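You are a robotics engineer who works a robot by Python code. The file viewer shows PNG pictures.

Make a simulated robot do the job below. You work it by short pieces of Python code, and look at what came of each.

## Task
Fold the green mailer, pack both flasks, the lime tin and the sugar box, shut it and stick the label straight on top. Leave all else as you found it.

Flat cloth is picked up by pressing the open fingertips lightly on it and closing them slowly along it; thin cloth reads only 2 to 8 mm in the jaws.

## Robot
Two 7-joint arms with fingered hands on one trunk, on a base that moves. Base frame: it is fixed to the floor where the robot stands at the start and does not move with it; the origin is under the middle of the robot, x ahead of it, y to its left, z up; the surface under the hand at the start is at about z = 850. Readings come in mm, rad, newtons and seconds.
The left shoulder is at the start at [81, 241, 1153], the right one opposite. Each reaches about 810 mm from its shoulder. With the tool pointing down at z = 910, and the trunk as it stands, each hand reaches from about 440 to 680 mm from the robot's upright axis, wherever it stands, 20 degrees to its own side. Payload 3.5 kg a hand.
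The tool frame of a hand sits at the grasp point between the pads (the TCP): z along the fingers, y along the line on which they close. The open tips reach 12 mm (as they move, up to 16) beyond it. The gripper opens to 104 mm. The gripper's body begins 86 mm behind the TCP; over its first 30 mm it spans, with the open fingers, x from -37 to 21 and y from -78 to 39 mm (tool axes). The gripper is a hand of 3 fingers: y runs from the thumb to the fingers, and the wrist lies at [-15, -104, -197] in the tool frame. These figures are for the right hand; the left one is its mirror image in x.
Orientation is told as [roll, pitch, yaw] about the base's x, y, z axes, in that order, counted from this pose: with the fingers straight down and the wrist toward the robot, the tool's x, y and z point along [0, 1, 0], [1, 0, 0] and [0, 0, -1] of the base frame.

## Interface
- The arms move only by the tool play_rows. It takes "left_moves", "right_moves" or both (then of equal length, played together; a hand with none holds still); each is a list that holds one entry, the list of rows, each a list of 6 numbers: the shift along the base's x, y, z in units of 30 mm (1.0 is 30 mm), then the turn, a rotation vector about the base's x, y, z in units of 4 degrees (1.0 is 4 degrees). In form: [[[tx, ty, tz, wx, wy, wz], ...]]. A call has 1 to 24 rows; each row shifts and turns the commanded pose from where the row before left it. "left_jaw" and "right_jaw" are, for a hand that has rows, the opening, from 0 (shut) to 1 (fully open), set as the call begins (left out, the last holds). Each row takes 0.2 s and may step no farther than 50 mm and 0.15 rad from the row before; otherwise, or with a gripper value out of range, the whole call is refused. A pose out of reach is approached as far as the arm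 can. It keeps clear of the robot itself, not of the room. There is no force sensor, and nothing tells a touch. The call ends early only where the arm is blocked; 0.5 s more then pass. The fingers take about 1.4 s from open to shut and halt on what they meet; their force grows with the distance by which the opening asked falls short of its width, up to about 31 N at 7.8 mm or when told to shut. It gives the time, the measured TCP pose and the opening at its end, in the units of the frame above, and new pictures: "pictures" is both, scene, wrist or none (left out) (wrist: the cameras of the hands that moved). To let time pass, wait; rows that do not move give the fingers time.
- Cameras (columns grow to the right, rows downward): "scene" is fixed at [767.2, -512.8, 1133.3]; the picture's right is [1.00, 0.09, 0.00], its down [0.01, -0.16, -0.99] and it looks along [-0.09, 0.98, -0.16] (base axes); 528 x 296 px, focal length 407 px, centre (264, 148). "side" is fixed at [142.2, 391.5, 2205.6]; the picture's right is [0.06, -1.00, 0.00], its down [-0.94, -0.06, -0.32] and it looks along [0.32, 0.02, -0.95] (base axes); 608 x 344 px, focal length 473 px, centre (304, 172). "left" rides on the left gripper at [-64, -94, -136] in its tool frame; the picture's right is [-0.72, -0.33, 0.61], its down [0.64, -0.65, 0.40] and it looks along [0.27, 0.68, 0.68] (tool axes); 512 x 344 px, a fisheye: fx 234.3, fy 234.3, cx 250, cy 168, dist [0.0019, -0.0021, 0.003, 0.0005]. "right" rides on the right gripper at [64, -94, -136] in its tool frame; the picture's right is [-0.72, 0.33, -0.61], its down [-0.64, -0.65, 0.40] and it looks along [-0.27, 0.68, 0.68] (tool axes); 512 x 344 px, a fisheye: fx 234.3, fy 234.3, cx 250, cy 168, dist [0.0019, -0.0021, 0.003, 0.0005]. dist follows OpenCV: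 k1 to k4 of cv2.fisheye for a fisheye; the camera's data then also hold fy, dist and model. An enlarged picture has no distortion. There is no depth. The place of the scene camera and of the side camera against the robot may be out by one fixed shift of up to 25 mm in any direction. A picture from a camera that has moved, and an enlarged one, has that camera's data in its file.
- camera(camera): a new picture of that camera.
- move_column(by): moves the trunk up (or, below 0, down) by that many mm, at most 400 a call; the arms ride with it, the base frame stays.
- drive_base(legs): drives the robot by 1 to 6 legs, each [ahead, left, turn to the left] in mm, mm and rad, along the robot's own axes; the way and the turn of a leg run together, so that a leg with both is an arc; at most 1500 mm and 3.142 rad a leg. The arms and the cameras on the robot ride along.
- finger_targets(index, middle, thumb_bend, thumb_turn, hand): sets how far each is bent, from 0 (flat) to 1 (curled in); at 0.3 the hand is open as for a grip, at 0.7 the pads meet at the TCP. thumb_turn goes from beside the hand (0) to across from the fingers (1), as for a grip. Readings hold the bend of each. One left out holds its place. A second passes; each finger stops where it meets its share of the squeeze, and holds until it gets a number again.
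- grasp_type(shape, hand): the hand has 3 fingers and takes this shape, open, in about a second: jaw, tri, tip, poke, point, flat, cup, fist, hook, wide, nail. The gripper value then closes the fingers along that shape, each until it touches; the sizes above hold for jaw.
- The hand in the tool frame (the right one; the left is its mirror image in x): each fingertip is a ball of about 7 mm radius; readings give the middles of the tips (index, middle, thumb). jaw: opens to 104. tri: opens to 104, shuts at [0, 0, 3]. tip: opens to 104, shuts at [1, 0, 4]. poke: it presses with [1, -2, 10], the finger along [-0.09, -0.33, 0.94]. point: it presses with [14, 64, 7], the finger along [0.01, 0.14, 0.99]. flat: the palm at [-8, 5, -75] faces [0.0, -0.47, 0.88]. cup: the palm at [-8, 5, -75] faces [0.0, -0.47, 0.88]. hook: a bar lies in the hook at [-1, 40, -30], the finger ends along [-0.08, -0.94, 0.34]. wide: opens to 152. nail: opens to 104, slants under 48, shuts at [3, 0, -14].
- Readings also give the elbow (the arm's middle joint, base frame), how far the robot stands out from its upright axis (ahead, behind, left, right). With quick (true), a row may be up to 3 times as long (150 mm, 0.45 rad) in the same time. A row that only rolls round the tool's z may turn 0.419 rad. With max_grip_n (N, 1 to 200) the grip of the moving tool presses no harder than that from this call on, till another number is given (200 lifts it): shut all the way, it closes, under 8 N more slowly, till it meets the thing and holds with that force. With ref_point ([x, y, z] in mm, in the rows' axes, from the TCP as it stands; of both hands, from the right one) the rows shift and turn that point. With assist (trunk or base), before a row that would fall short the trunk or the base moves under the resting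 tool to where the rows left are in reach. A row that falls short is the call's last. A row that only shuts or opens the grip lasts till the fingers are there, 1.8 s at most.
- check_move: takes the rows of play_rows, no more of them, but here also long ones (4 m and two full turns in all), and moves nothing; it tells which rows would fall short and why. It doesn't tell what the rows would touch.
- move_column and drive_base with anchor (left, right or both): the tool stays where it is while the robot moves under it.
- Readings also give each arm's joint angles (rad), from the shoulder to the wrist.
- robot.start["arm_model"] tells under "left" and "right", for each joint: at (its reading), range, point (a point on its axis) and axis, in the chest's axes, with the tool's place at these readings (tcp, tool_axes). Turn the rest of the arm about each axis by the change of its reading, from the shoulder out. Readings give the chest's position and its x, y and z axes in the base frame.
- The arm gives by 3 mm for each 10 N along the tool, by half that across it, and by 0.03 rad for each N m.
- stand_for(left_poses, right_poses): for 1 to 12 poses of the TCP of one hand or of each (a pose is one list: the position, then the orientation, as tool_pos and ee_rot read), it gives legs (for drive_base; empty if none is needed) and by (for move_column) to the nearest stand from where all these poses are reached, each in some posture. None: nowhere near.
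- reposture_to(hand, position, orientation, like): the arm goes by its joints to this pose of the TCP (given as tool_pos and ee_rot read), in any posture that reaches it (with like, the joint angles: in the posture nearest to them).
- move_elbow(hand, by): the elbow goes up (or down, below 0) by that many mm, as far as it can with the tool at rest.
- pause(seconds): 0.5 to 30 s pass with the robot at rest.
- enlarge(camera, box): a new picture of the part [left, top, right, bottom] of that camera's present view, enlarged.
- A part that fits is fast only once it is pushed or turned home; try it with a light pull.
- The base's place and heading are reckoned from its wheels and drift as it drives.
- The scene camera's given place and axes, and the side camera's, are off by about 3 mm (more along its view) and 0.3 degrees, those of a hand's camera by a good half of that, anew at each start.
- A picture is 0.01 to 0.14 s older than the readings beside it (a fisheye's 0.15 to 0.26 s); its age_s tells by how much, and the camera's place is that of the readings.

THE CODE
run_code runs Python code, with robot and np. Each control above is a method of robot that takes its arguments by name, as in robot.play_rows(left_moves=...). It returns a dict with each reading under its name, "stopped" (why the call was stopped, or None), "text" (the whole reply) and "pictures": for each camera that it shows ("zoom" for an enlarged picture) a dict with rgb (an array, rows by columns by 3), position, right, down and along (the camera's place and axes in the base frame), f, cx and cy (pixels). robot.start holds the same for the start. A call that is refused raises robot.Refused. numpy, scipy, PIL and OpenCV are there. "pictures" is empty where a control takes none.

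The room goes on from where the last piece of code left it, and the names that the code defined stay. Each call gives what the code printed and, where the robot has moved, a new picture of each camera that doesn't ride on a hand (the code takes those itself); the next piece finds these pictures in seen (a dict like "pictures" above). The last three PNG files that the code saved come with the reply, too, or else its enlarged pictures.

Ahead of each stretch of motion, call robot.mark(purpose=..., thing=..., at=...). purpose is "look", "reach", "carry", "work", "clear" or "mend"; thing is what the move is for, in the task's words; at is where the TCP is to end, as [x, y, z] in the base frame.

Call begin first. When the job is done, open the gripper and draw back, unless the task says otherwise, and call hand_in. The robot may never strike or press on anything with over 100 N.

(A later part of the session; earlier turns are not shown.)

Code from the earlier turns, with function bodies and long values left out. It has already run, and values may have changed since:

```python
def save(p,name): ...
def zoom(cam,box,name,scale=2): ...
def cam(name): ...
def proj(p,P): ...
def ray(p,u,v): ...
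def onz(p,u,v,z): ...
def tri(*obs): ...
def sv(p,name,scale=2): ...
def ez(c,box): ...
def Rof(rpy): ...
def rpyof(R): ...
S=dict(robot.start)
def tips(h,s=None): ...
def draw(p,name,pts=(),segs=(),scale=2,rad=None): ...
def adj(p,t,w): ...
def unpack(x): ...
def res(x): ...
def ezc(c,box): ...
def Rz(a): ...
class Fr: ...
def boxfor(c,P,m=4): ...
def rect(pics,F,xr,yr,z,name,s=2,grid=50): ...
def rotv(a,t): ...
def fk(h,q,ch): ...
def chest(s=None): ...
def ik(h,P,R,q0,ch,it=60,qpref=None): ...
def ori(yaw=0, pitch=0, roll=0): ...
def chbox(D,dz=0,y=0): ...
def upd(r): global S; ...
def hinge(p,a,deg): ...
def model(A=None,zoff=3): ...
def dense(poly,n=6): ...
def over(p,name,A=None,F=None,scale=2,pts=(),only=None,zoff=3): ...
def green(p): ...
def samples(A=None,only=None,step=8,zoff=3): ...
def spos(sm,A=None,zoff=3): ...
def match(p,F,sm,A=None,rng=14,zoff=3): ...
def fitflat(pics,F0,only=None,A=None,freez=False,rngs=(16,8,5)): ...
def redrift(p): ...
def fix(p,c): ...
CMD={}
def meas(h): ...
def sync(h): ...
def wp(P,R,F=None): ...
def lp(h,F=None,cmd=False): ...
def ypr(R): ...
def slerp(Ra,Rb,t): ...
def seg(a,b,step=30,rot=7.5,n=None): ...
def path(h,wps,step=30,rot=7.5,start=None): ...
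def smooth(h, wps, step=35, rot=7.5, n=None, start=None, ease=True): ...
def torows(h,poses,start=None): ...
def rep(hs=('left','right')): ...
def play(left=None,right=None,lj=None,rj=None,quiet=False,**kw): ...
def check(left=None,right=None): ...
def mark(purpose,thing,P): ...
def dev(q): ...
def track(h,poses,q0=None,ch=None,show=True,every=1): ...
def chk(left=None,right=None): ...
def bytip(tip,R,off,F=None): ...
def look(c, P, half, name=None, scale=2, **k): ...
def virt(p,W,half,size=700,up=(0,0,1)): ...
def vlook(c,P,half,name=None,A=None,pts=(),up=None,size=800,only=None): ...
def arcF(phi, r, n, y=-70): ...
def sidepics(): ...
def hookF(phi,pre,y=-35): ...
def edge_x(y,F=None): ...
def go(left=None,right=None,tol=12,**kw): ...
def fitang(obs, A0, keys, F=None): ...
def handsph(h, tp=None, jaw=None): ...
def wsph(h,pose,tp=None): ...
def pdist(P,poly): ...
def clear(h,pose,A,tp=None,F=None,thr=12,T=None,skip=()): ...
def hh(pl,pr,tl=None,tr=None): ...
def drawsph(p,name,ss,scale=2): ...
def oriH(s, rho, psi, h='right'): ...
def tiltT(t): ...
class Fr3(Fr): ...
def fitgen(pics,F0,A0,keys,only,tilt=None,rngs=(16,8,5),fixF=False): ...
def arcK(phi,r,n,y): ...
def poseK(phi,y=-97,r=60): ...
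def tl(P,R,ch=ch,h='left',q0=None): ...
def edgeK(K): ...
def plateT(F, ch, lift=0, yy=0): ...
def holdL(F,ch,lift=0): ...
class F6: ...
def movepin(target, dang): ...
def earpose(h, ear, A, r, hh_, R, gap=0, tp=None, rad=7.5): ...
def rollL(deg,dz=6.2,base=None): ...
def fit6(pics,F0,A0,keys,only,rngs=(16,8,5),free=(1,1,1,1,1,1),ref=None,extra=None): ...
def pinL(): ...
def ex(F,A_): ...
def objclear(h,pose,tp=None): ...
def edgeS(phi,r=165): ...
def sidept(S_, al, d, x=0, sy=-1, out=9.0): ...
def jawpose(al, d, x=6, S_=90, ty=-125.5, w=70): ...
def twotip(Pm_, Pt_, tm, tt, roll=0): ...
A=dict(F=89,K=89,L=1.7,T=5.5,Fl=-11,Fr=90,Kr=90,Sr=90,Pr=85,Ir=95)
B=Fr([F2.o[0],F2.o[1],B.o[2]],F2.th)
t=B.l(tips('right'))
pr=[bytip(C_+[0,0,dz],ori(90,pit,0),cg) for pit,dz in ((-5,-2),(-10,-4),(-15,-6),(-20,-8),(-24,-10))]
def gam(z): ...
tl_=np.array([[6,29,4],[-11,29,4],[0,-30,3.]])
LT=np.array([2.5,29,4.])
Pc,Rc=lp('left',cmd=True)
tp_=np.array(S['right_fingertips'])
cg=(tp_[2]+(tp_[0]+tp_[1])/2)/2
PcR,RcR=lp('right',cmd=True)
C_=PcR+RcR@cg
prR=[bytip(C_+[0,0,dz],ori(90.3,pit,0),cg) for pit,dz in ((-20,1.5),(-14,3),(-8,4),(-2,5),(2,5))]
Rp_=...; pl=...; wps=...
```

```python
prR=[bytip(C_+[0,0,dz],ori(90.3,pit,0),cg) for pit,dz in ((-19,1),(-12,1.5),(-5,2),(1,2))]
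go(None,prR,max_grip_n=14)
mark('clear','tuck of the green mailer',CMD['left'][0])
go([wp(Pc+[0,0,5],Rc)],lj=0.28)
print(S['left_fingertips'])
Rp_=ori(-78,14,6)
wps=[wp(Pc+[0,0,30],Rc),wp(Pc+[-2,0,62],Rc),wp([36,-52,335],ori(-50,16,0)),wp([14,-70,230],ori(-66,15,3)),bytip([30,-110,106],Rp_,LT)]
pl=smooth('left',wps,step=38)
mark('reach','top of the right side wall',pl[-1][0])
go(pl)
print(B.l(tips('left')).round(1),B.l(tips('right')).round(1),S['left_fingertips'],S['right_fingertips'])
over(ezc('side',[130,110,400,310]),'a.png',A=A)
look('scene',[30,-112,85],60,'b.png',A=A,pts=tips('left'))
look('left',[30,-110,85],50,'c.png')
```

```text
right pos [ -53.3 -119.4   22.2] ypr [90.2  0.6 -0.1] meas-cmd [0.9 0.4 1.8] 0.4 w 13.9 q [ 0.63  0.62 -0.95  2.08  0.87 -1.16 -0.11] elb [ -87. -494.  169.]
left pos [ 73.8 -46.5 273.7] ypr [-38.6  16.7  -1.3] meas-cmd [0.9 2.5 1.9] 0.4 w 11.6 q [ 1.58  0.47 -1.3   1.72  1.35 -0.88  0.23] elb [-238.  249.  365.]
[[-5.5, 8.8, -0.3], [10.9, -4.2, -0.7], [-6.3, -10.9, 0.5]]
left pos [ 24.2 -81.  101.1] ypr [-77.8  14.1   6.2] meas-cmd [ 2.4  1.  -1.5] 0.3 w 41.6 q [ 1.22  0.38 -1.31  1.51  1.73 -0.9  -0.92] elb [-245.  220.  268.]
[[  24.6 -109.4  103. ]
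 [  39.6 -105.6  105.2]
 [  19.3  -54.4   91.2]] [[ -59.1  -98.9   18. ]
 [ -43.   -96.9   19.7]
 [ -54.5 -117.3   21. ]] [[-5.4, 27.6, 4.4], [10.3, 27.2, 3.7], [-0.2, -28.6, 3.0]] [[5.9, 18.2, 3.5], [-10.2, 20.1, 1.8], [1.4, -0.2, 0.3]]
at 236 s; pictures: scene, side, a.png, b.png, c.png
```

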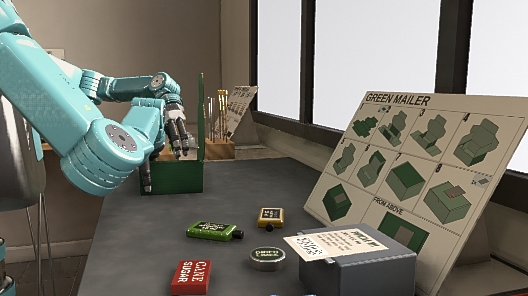

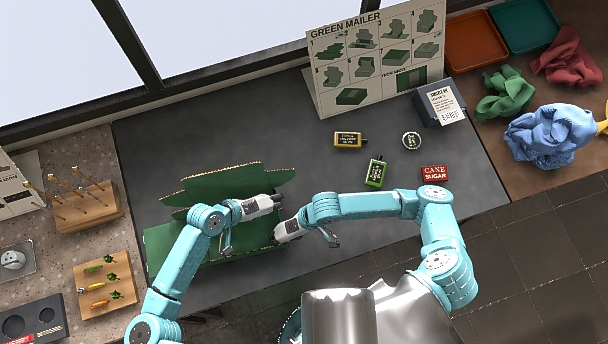

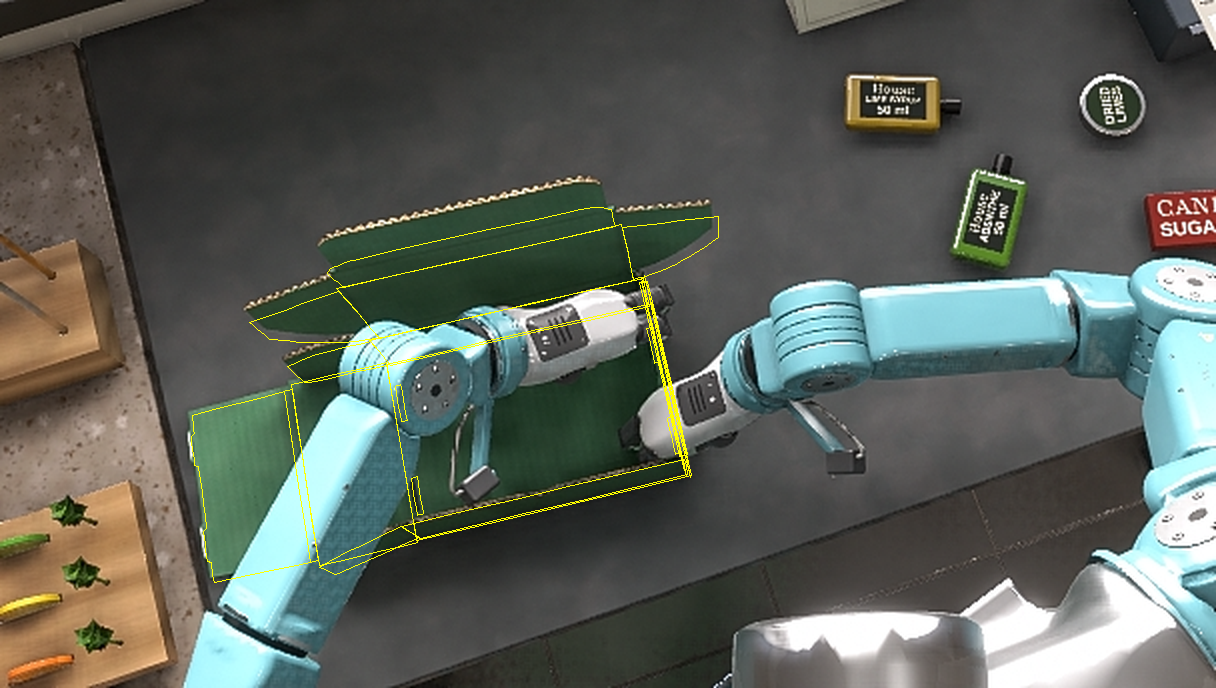

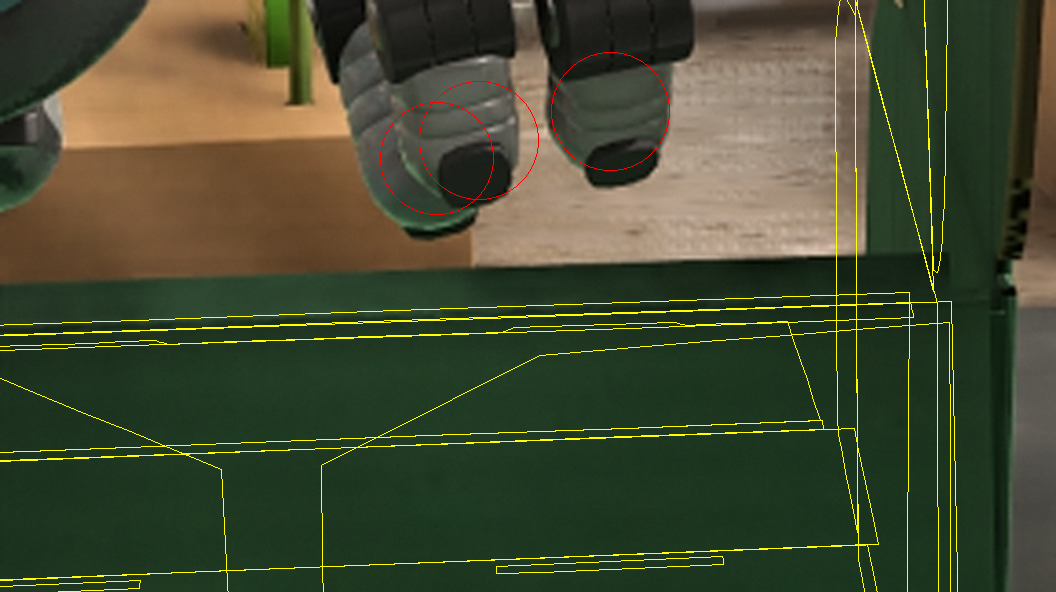

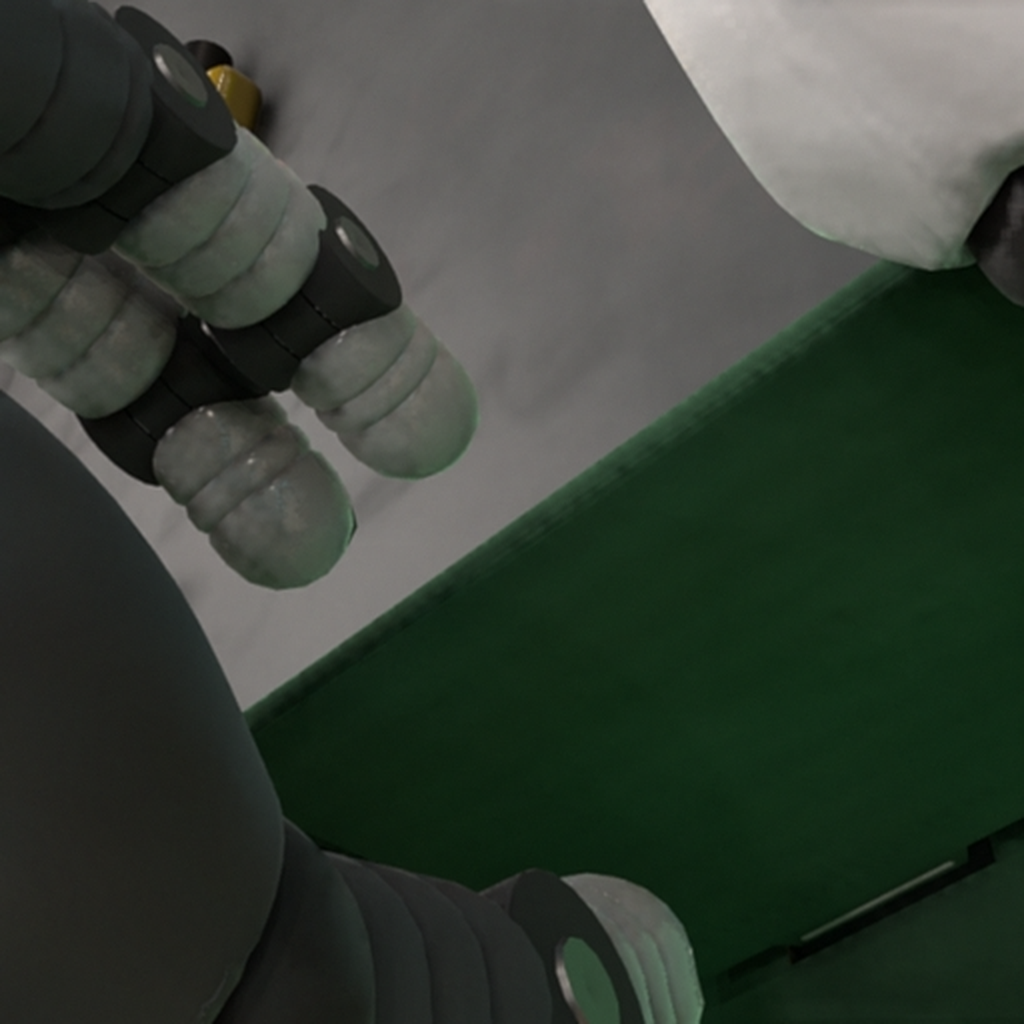

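```python
import inspect
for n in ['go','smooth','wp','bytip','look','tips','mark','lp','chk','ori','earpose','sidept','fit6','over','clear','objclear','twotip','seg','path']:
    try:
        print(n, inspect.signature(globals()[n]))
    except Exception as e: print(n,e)
print(A); rep()
print(tips('left')); print(tips('right'))
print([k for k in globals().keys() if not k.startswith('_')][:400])
```

```text
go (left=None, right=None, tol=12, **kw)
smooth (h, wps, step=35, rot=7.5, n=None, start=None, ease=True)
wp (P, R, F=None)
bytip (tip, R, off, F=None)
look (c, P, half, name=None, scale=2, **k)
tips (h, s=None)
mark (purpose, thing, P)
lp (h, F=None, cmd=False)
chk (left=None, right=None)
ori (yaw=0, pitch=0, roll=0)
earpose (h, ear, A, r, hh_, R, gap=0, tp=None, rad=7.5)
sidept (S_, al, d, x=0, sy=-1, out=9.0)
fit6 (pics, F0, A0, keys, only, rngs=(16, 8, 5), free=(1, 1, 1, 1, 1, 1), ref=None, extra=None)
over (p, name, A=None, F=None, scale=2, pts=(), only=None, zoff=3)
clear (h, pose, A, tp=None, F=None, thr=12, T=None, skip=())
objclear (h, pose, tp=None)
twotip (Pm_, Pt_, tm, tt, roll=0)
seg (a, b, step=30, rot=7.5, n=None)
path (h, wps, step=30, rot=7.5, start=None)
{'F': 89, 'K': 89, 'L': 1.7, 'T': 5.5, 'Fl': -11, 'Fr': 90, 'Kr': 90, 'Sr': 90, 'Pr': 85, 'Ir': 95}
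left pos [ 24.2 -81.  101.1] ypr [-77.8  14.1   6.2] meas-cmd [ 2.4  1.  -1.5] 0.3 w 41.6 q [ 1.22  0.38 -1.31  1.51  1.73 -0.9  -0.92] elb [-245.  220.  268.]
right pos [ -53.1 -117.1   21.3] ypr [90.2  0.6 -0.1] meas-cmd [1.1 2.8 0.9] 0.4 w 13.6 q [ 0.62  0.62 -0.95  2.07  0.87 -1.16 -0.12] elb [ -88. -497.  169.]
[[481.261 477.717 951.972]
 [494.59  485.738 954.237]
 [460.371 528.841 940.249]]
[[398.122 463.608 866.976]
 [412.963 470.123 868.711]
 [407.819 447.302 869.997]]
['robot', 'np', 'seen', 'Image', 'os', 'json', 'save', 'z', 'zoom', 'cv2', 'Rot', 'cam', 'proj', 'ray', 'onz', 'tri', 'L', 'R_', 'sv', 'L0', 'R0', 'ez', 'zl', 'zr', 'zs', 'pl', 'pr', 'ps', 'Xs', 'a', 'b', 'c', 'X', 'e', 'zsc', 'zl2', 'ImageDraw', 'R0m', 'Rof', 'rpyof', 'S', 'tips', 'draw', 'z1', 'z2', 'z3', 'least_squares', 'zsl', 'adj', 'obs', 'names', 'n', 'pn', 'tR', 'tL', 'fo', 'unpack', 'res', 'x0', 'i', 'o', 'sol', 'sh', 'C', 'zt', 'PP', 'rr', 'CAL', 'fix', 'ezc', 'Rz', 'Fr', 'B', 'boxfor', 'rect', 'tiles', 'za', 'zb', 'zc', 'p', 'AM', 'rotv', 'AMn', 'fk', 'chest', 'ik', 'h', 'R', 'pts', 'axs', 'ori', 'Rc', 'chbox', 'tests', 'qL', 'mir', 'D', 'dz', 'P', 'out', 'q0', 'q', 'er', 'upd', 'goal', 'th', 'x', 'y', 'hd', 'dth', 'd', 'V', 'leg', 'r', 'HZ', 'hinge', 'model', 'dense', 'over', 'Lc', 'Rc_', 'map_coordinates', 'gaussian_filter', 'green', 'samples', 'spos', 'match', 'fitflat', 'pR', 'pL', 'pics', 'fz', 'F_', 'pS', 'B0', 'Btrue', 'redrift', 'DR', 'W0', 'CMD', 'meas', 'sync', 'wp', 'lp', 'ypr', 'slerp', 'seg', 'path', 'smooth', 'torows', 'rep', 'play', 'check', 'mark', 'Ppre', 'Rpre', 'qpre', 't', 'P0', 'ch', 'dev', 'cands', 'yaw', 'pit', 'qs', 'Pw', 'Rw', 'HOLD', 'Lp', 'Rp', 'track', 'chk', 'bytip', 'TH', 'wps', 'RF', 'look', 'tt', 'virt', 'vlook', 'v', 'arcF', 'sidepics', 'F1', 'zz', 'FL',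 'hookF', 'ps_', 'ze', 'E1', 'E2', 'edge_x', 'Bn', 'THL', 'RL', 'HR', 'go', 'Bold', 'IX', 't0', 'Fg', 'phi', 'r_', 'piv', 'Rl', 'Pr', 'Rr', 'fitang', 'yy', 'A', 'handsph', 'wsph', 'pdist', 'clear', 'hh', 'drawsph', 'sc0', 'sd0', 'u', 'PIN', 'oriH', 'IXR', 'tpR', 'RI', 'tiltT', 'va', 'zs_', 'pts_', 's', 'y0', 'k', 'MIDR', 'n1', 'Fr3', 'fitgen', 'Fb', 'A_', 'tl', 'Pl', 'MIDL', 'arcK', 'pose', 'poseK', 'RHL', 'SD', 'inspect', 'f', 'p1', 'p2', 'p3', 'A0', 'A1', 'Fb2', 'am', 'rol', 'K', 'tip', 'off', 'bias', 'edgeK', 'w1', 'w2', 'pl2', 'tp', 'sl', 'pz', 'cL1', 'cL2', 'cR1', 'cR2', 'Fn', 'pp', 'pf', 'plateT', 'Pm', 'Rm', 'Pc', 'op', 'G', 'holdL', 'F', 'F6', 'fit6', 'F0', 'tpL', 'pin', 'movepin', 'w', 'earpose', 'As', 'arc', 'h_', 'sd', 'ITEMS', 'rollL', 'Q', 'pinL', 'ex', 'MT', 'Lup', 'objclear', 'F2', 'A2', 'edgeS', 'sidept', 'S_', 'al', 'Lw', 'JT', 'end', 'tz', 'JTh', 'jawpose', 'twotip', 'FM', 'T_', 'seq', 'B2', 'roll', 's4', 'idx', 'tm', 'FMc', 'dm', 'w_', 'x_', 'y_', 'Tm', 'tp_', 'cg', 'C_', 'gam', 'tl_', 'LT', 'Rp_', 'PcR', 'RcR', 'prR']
at 236 s; pictures: none, as the robot has not moved
```

```python
print(B.l(tips('left')).round(1)); print(B.l(tips('right')).round(1))
```

```text
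[[  24.6 -109.4  103. ]
 [  39.6 -105.6  105.2]
 [  19.3  -54.4   91.2]]
[[ -59.1  -98.9   18. ]
 [ -43.   -96.9   19.7]
 [ -54.5 -117.3   21. ]]
at 236 s; pictures: none, as the robot has not moved
```

```python
p1=cam('side'); p2=cam('scene'); p3=cam('left')
sv(p1,'a.png'); sv(p2,'b.png'); sv(p3,'c.png')
```

```text
at 236 s; pictures: a.png, b.png, c.png
```

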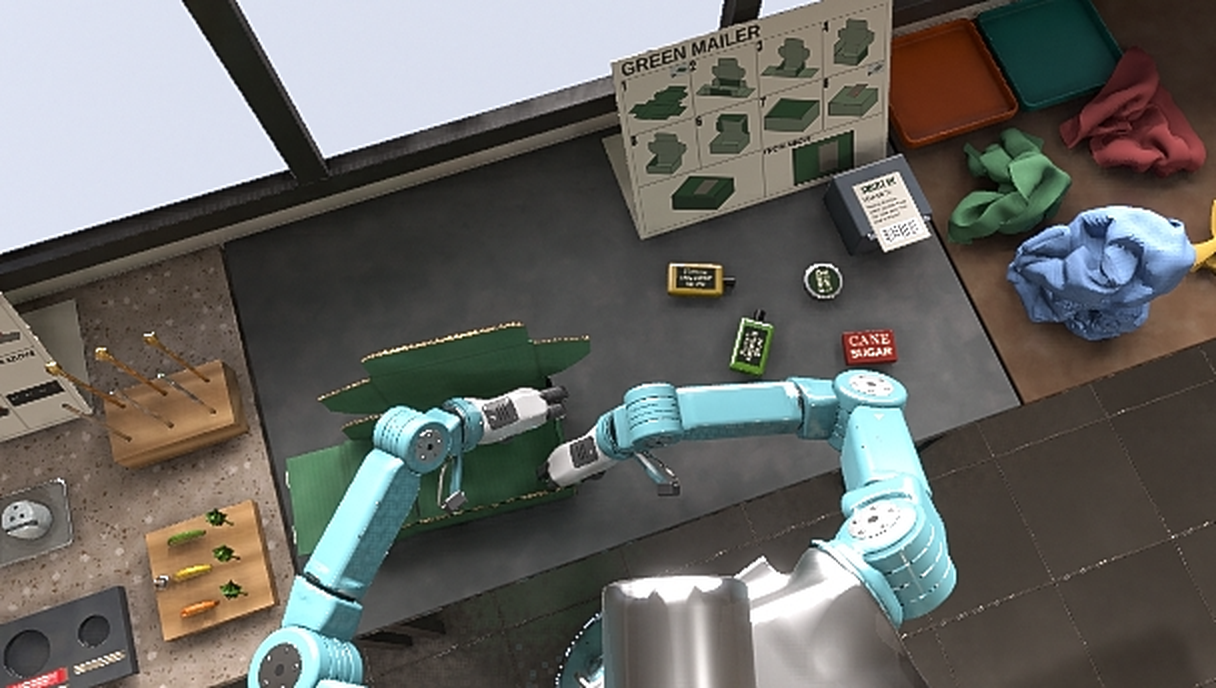

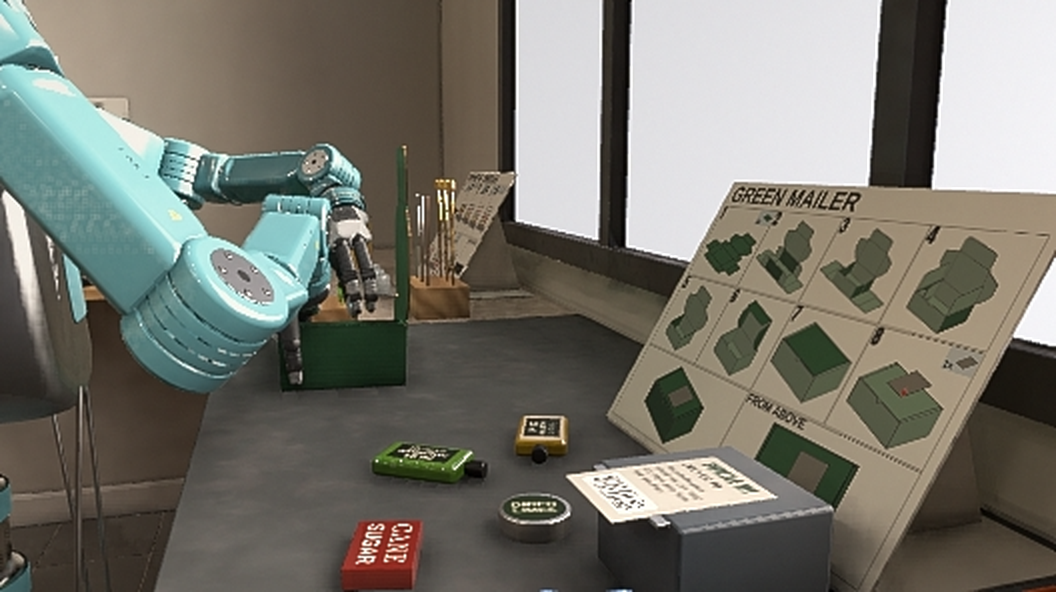

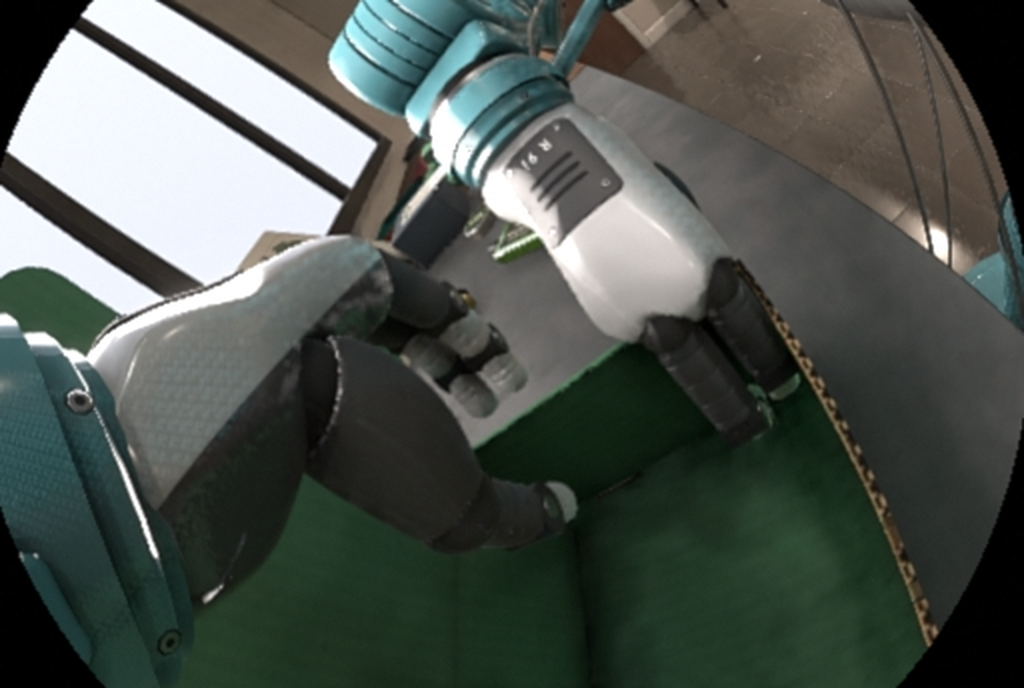

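```python
Aa=dict(A);Aa.update(K=86,Pr=80,Ir=100)
z=look('left',[25,-110,70],70,'a.png',A=Aa,only=['Sr','Pr','Ir','slot1r','slot-1r'])
z=look('right',[25,-112,85],60,'b.png',A=Aa,only=['Sr','Pr','Ir'])
z=look('scene',[30,-112,85],55,'c.png')
m=model(Aa,1.5)
for k in ['Sr','Pr','Ir']: print(k,m[k].round(1)[:4])
```

```text
Sr [[ -78.  -116.     1.5]
 [ -78.  -116.    83. ]
 [  78.  -116.    83. ]
 [  78.  -116.     1.5]]
Pr [[ -73.5 -116.    83. ]
 [ -73.5 -109.6   84.1]
 [  73.5 -109.6   84.1]
 [  73.5 -116.    83. ]]
Ir [[ -73.3 -109.6   84.1]
 [ -71.  -109.6    5.1]
 [ -55.  -109.6    5.1]
 [ -53.  -109.6    2.1]]
at 236 s; pictures: a.png, b.png, c.png
```

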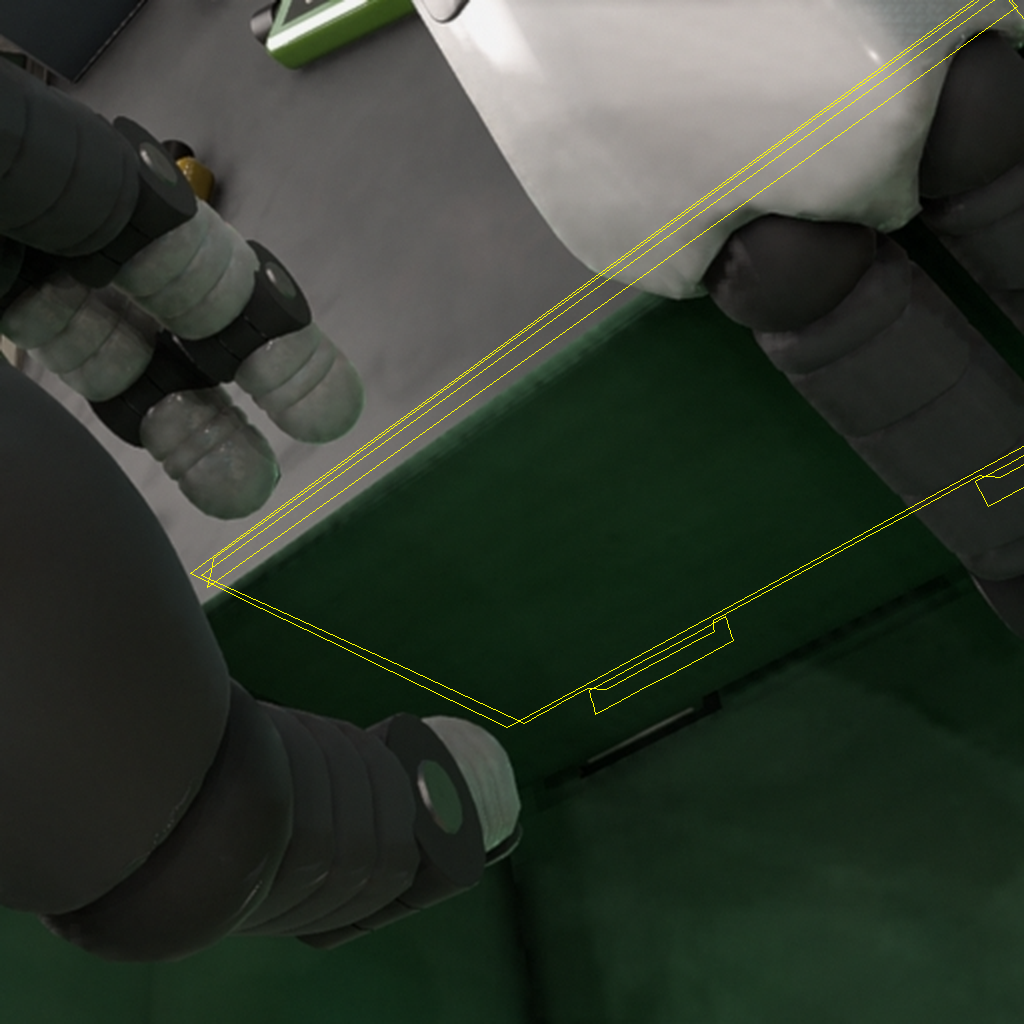

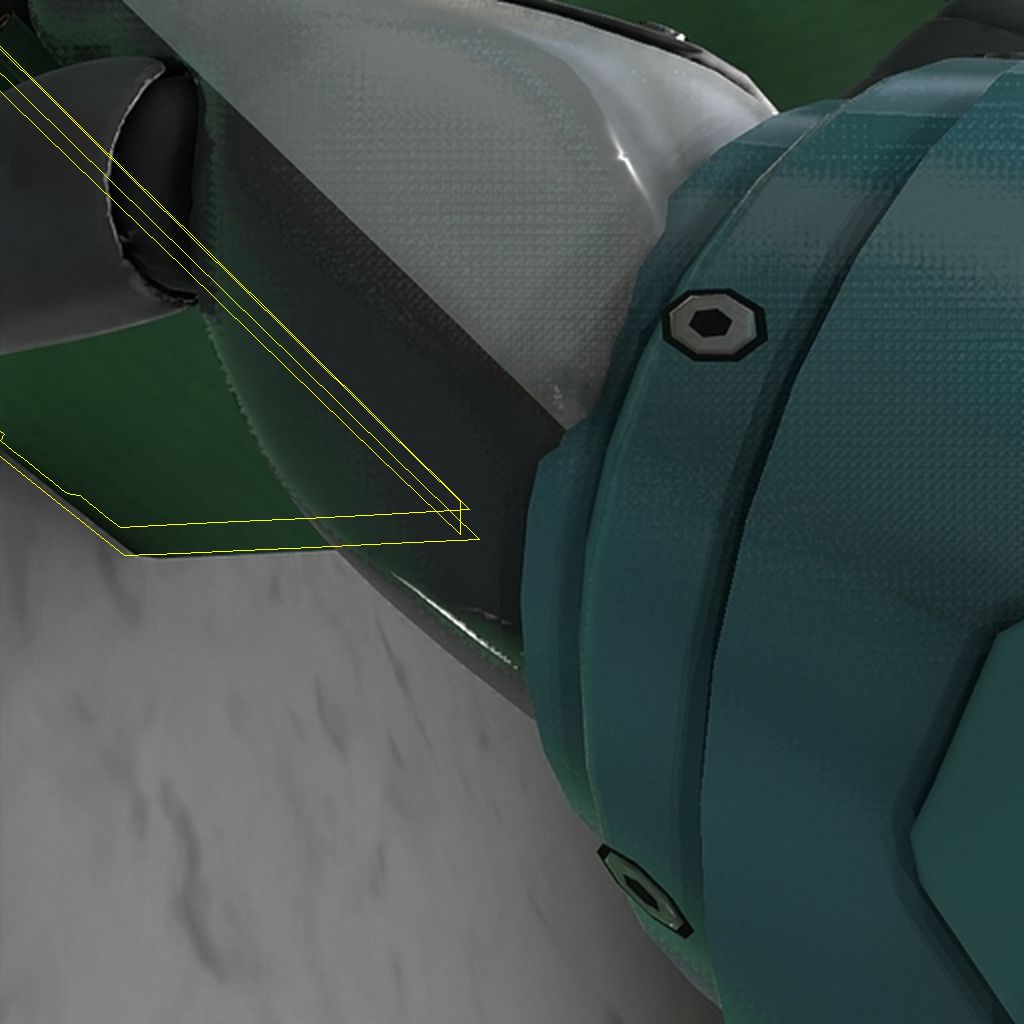

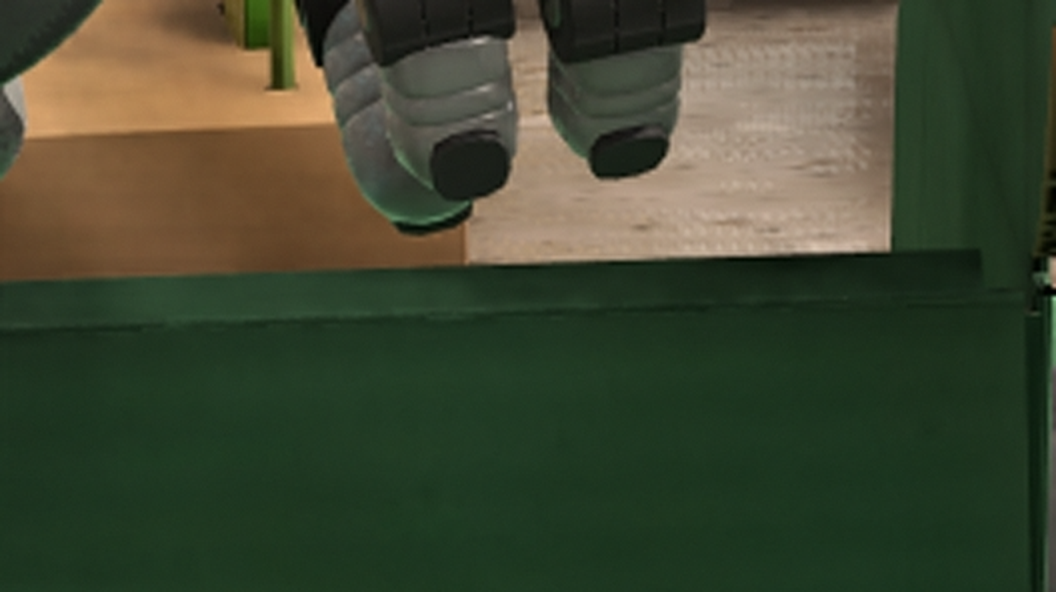

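```python
T=np.vstack([tips('left'),tips('right')])
z=look('left',[0,-105,55],95,'a.png',A=Aa,only=['Sr','Pr','Ir','slot1r','slot-1r','F','base'],pts=T)
z=look('scene',[0,-112,55],110,'b.png',A=Aa,only=['Sr','Pr','Ir','F','K'],pts=T)
z=look('side',[0,-60,55],200,'c.png',A=Aa,only=['Sr','Pr','Ir','F','K','L'],pts=T)
print(z['position'],S['left_tool_pos'])
```

```text
[ 157.939  387.994 2207.372] [472.7, 504.8, 950.1]
at 236 s; pictures: a.png, b.png, c.png
```

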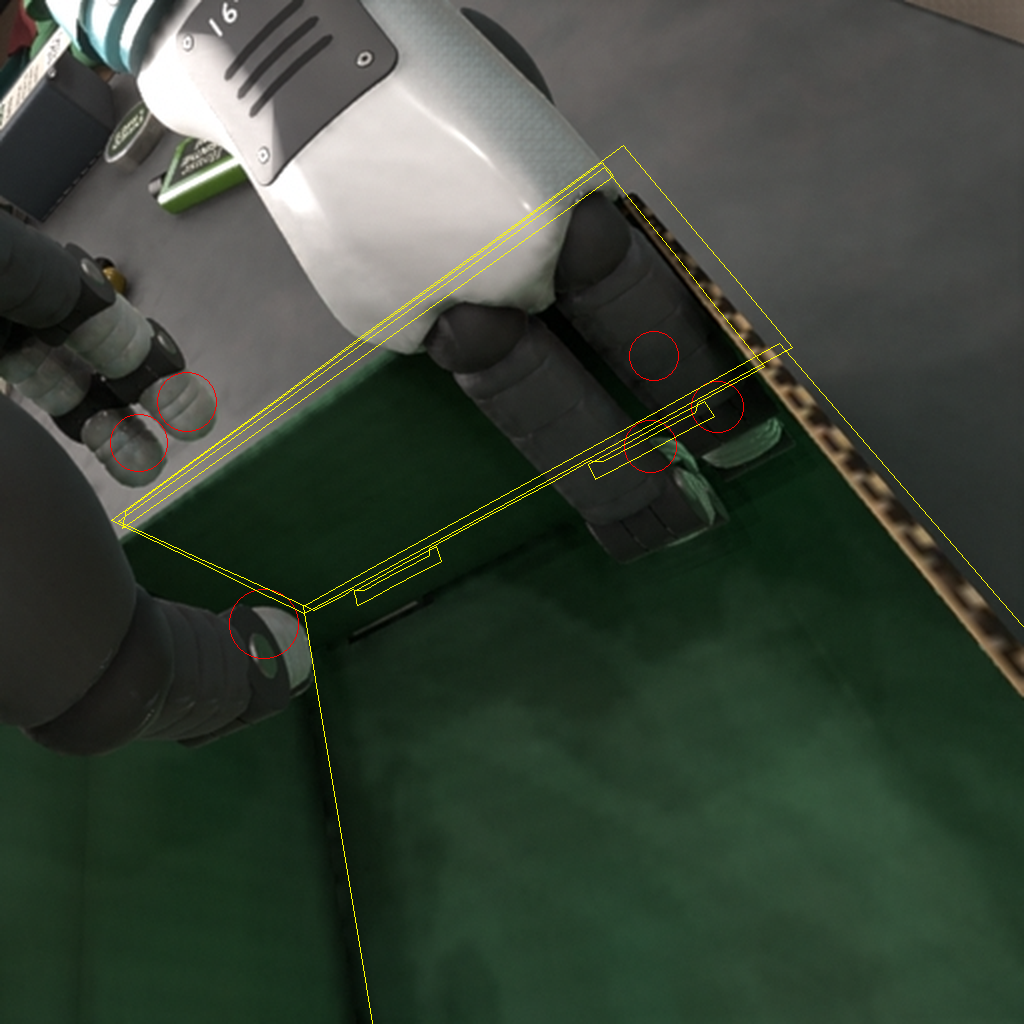

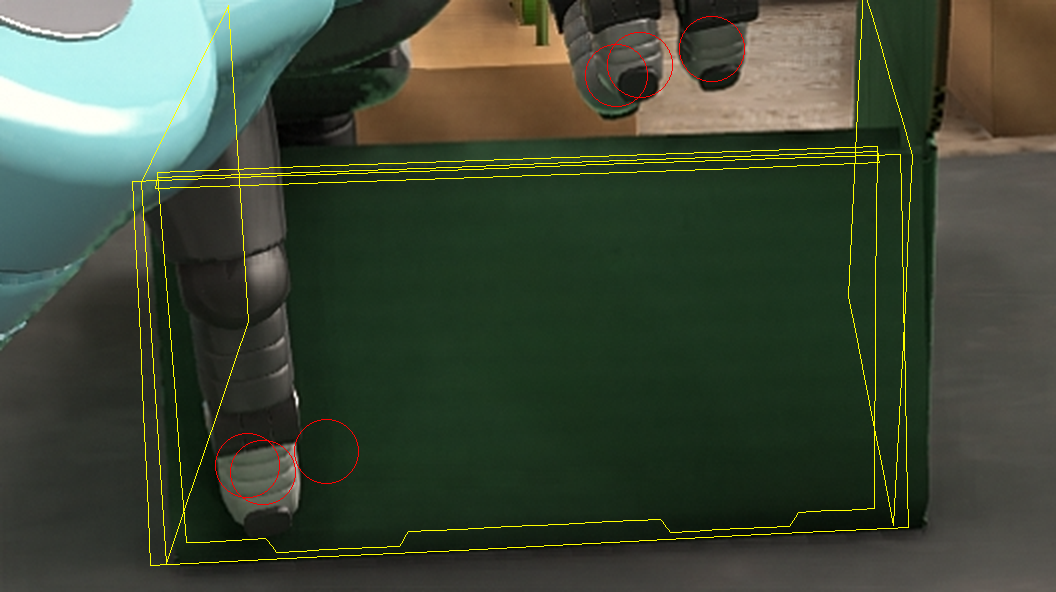

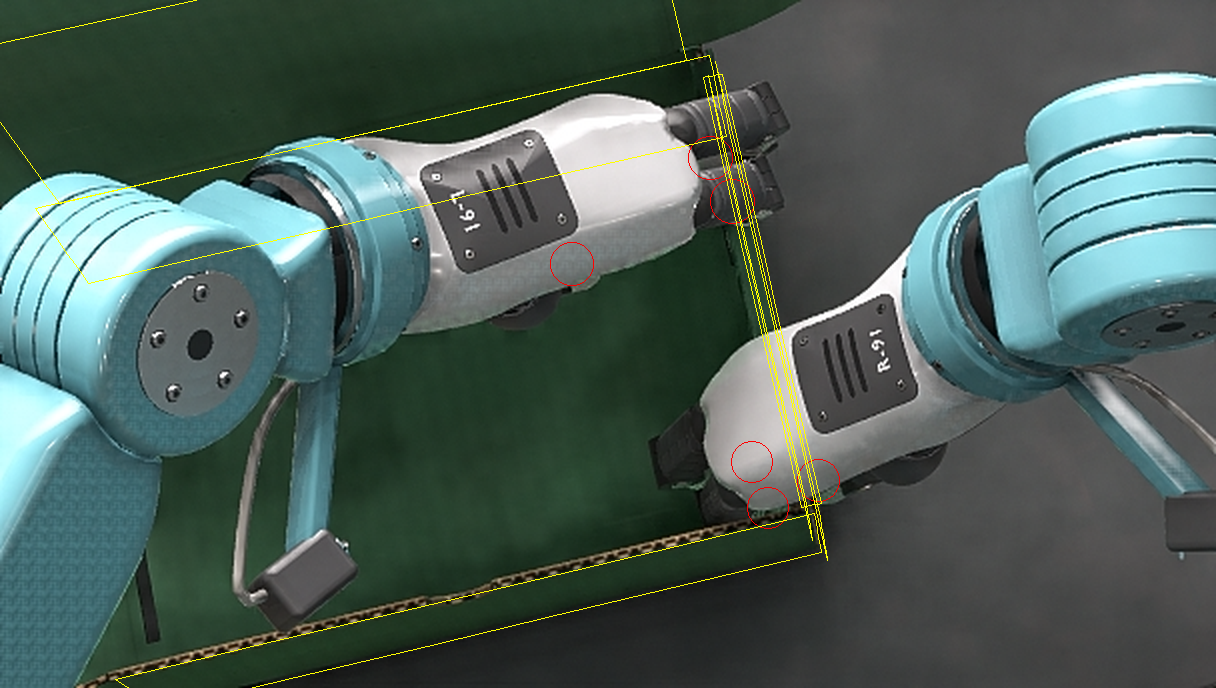

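```python
Pc,Rc=lp('left',cmd=True)
w=[wp(Pc+[0,-2,-7],Rc),wp(Pc+[0,-2,-12],Rc),wp(Pc+[0,-2,-16],Rc)]
mark('work','top of the right inner wall of the mailer',w[-1][0])
r=go(left=w)
rep(); print(B.l(tips('left')).round(1)); print(S['left_fingertips'])
z=look('scene',[70,-112,78],26,'a.png')
z=look('scene',[30,-112,85],55,'b.png')
z=gam(look('left',[30,-105,15],40)); sv(z,'c.png')
```

```text
left pos [ 22.  -83.3  88.5] ypr [-77.8  14.4   6.4] meas-cmd [0.2 0.7 1.9] 0.6 w 42.3 q [ 1.19  0.38 -1.31  1.5   1.72 -0.88 -0.94] elb [-245.  216.  260.]
left pos [ 22.  -83.3  88.5] ypr [-77.8  14.4   6.4] meas-cmd [0.2 0.7 1.9] 0.6 w 42.3 q [ 1.19  0.38 -1.31  1.5   1.72 -0.88 -0.94] elb [-245.  216.  260.]
right pos [ -53.2 -117.1   21.3] ypr [90.2  0.6 -0.1] meas-cmd [1.  2.8 0.9] 0.4 w 13.7 q [ 0.62  0.62 -0.95  2.07  0.87 -1.16 -0.12] elb [ -85. -493.  169.]
[[  22.  -113.1   90.6]
 [  38.5 -109.5   93.3]
 [  17.2  -56.7   78.5]]
[[-6.1, 28.9, 4.5], [11.0, 29.1, 3.8], [-0.2, -28.6, 3.0]]
at 237 s; pictures: scene, side, a.png, b.png, c.png
```

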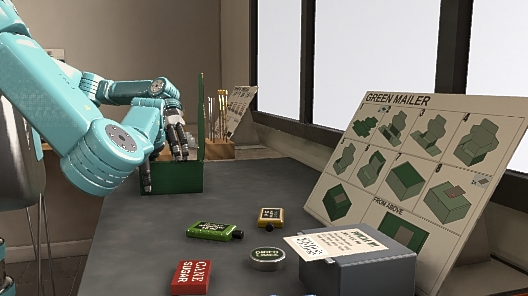

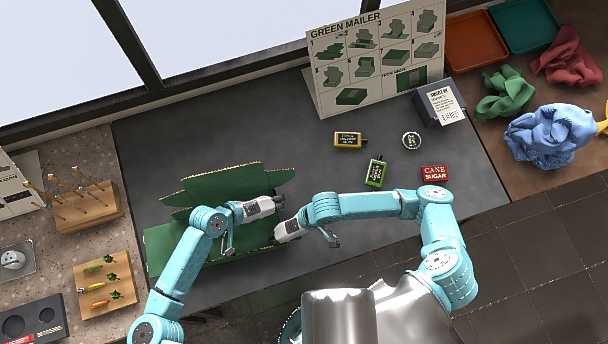

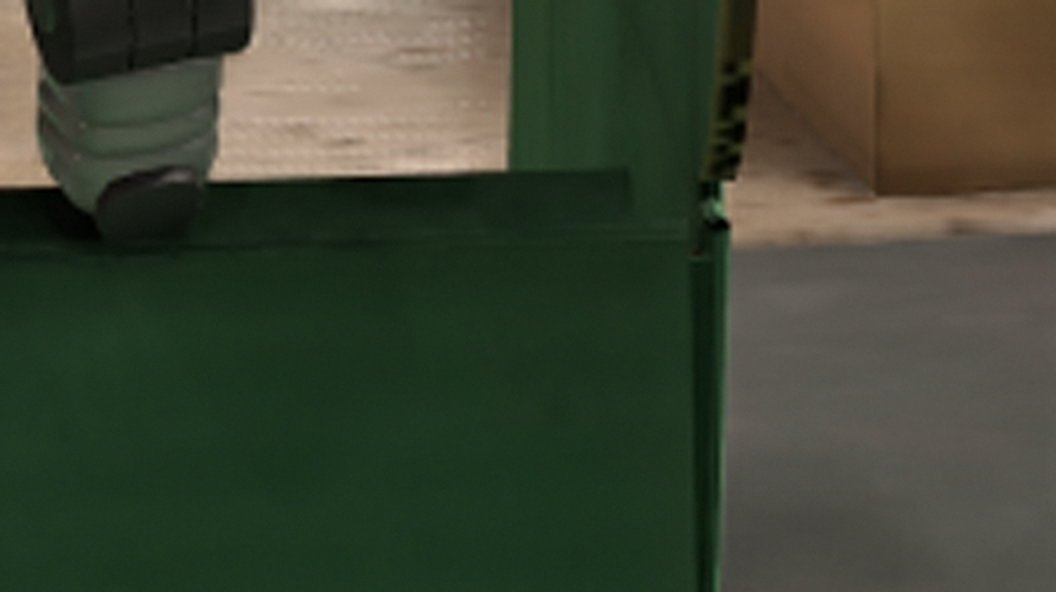

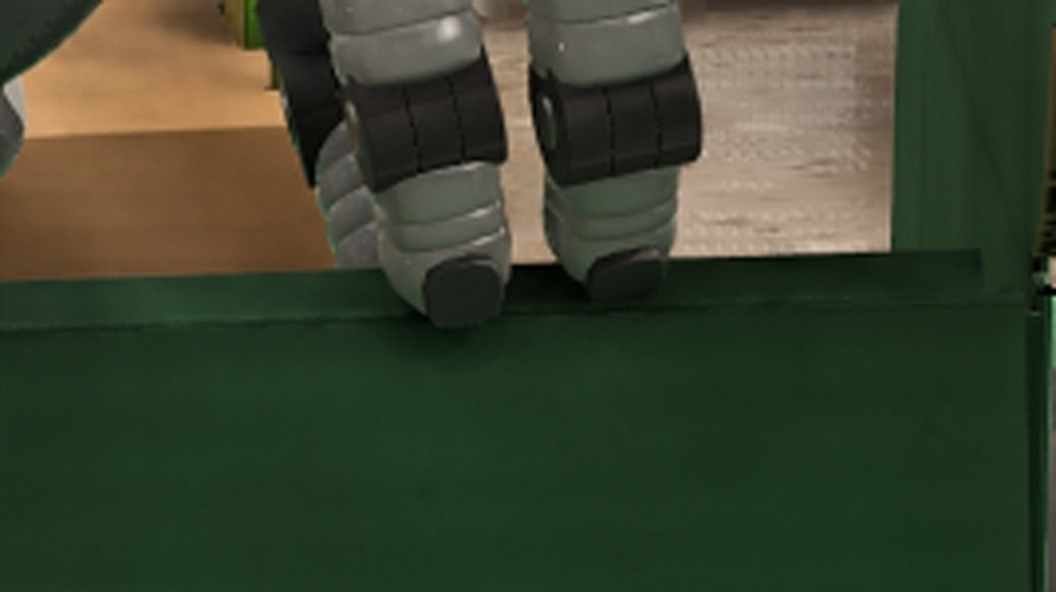

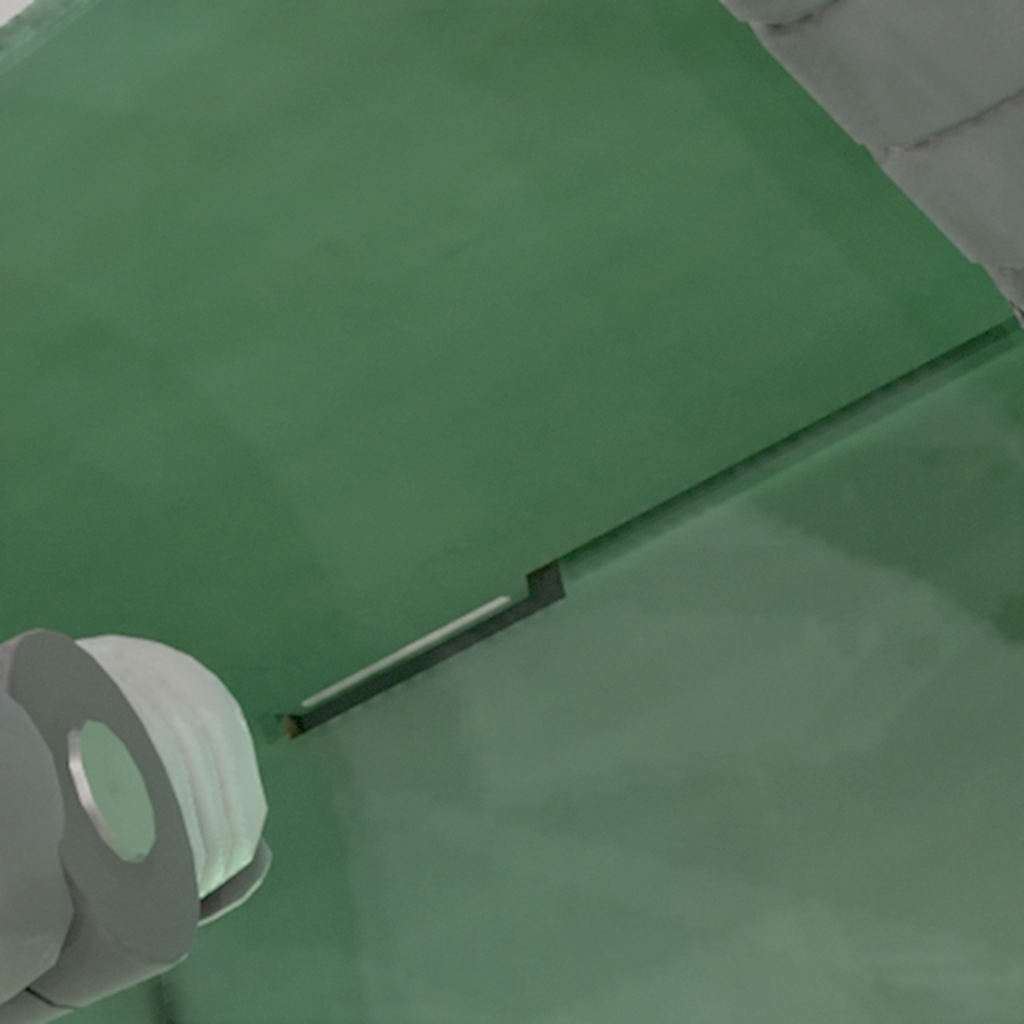

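```python
Pc,Rc=lp('left',cmd=True)
w=[wp(Pc+[0,1,-3],Rc),wp(Pc+[0,1.5,-6.5],Rc)]
mark('work','top of the right inner wall of the mailer',w[-1][0])
r=go(left=w)
print(B.l(tips('left')).round(1)); print(S['left_fingertips']); print(B.l(tips('right')).round(1))
z=look('scene',[70,-112,78],26,'a.png')
z=look('scene',[30,-112,85],55,'b.png')
z=gam(look('left',[30,-105,15],40)); sv(z,'c.png')
```

```text
left pos [ 23.  -83.6  85.9] ypr [-77.8  14.9   6.4] meas-cmd [ 1.2 -1.1  5.8] 1.0 w 42.9 q [ 1.18  0.38 -1.31  1.49  1.73 -0.88 -0.96] elb [-244.  215.  254.]
[[  22.9 -113.4   88.3]
 [  40.5 -110.6   91.2]
 [  18.2  -57.1   75.7]]
[[-6.1, 28.9, 4.5], [11.9, 30.1, 3.9], [-0.2, -28.6, 3.0]]
[[ -59.2  -98.9   18. ]
 [ -43.1  -97.    19.7]
 [ -54.7 -117.4   21. ]]
at 238 s; pictures: scene, side, a.png, b.png, c.png
```

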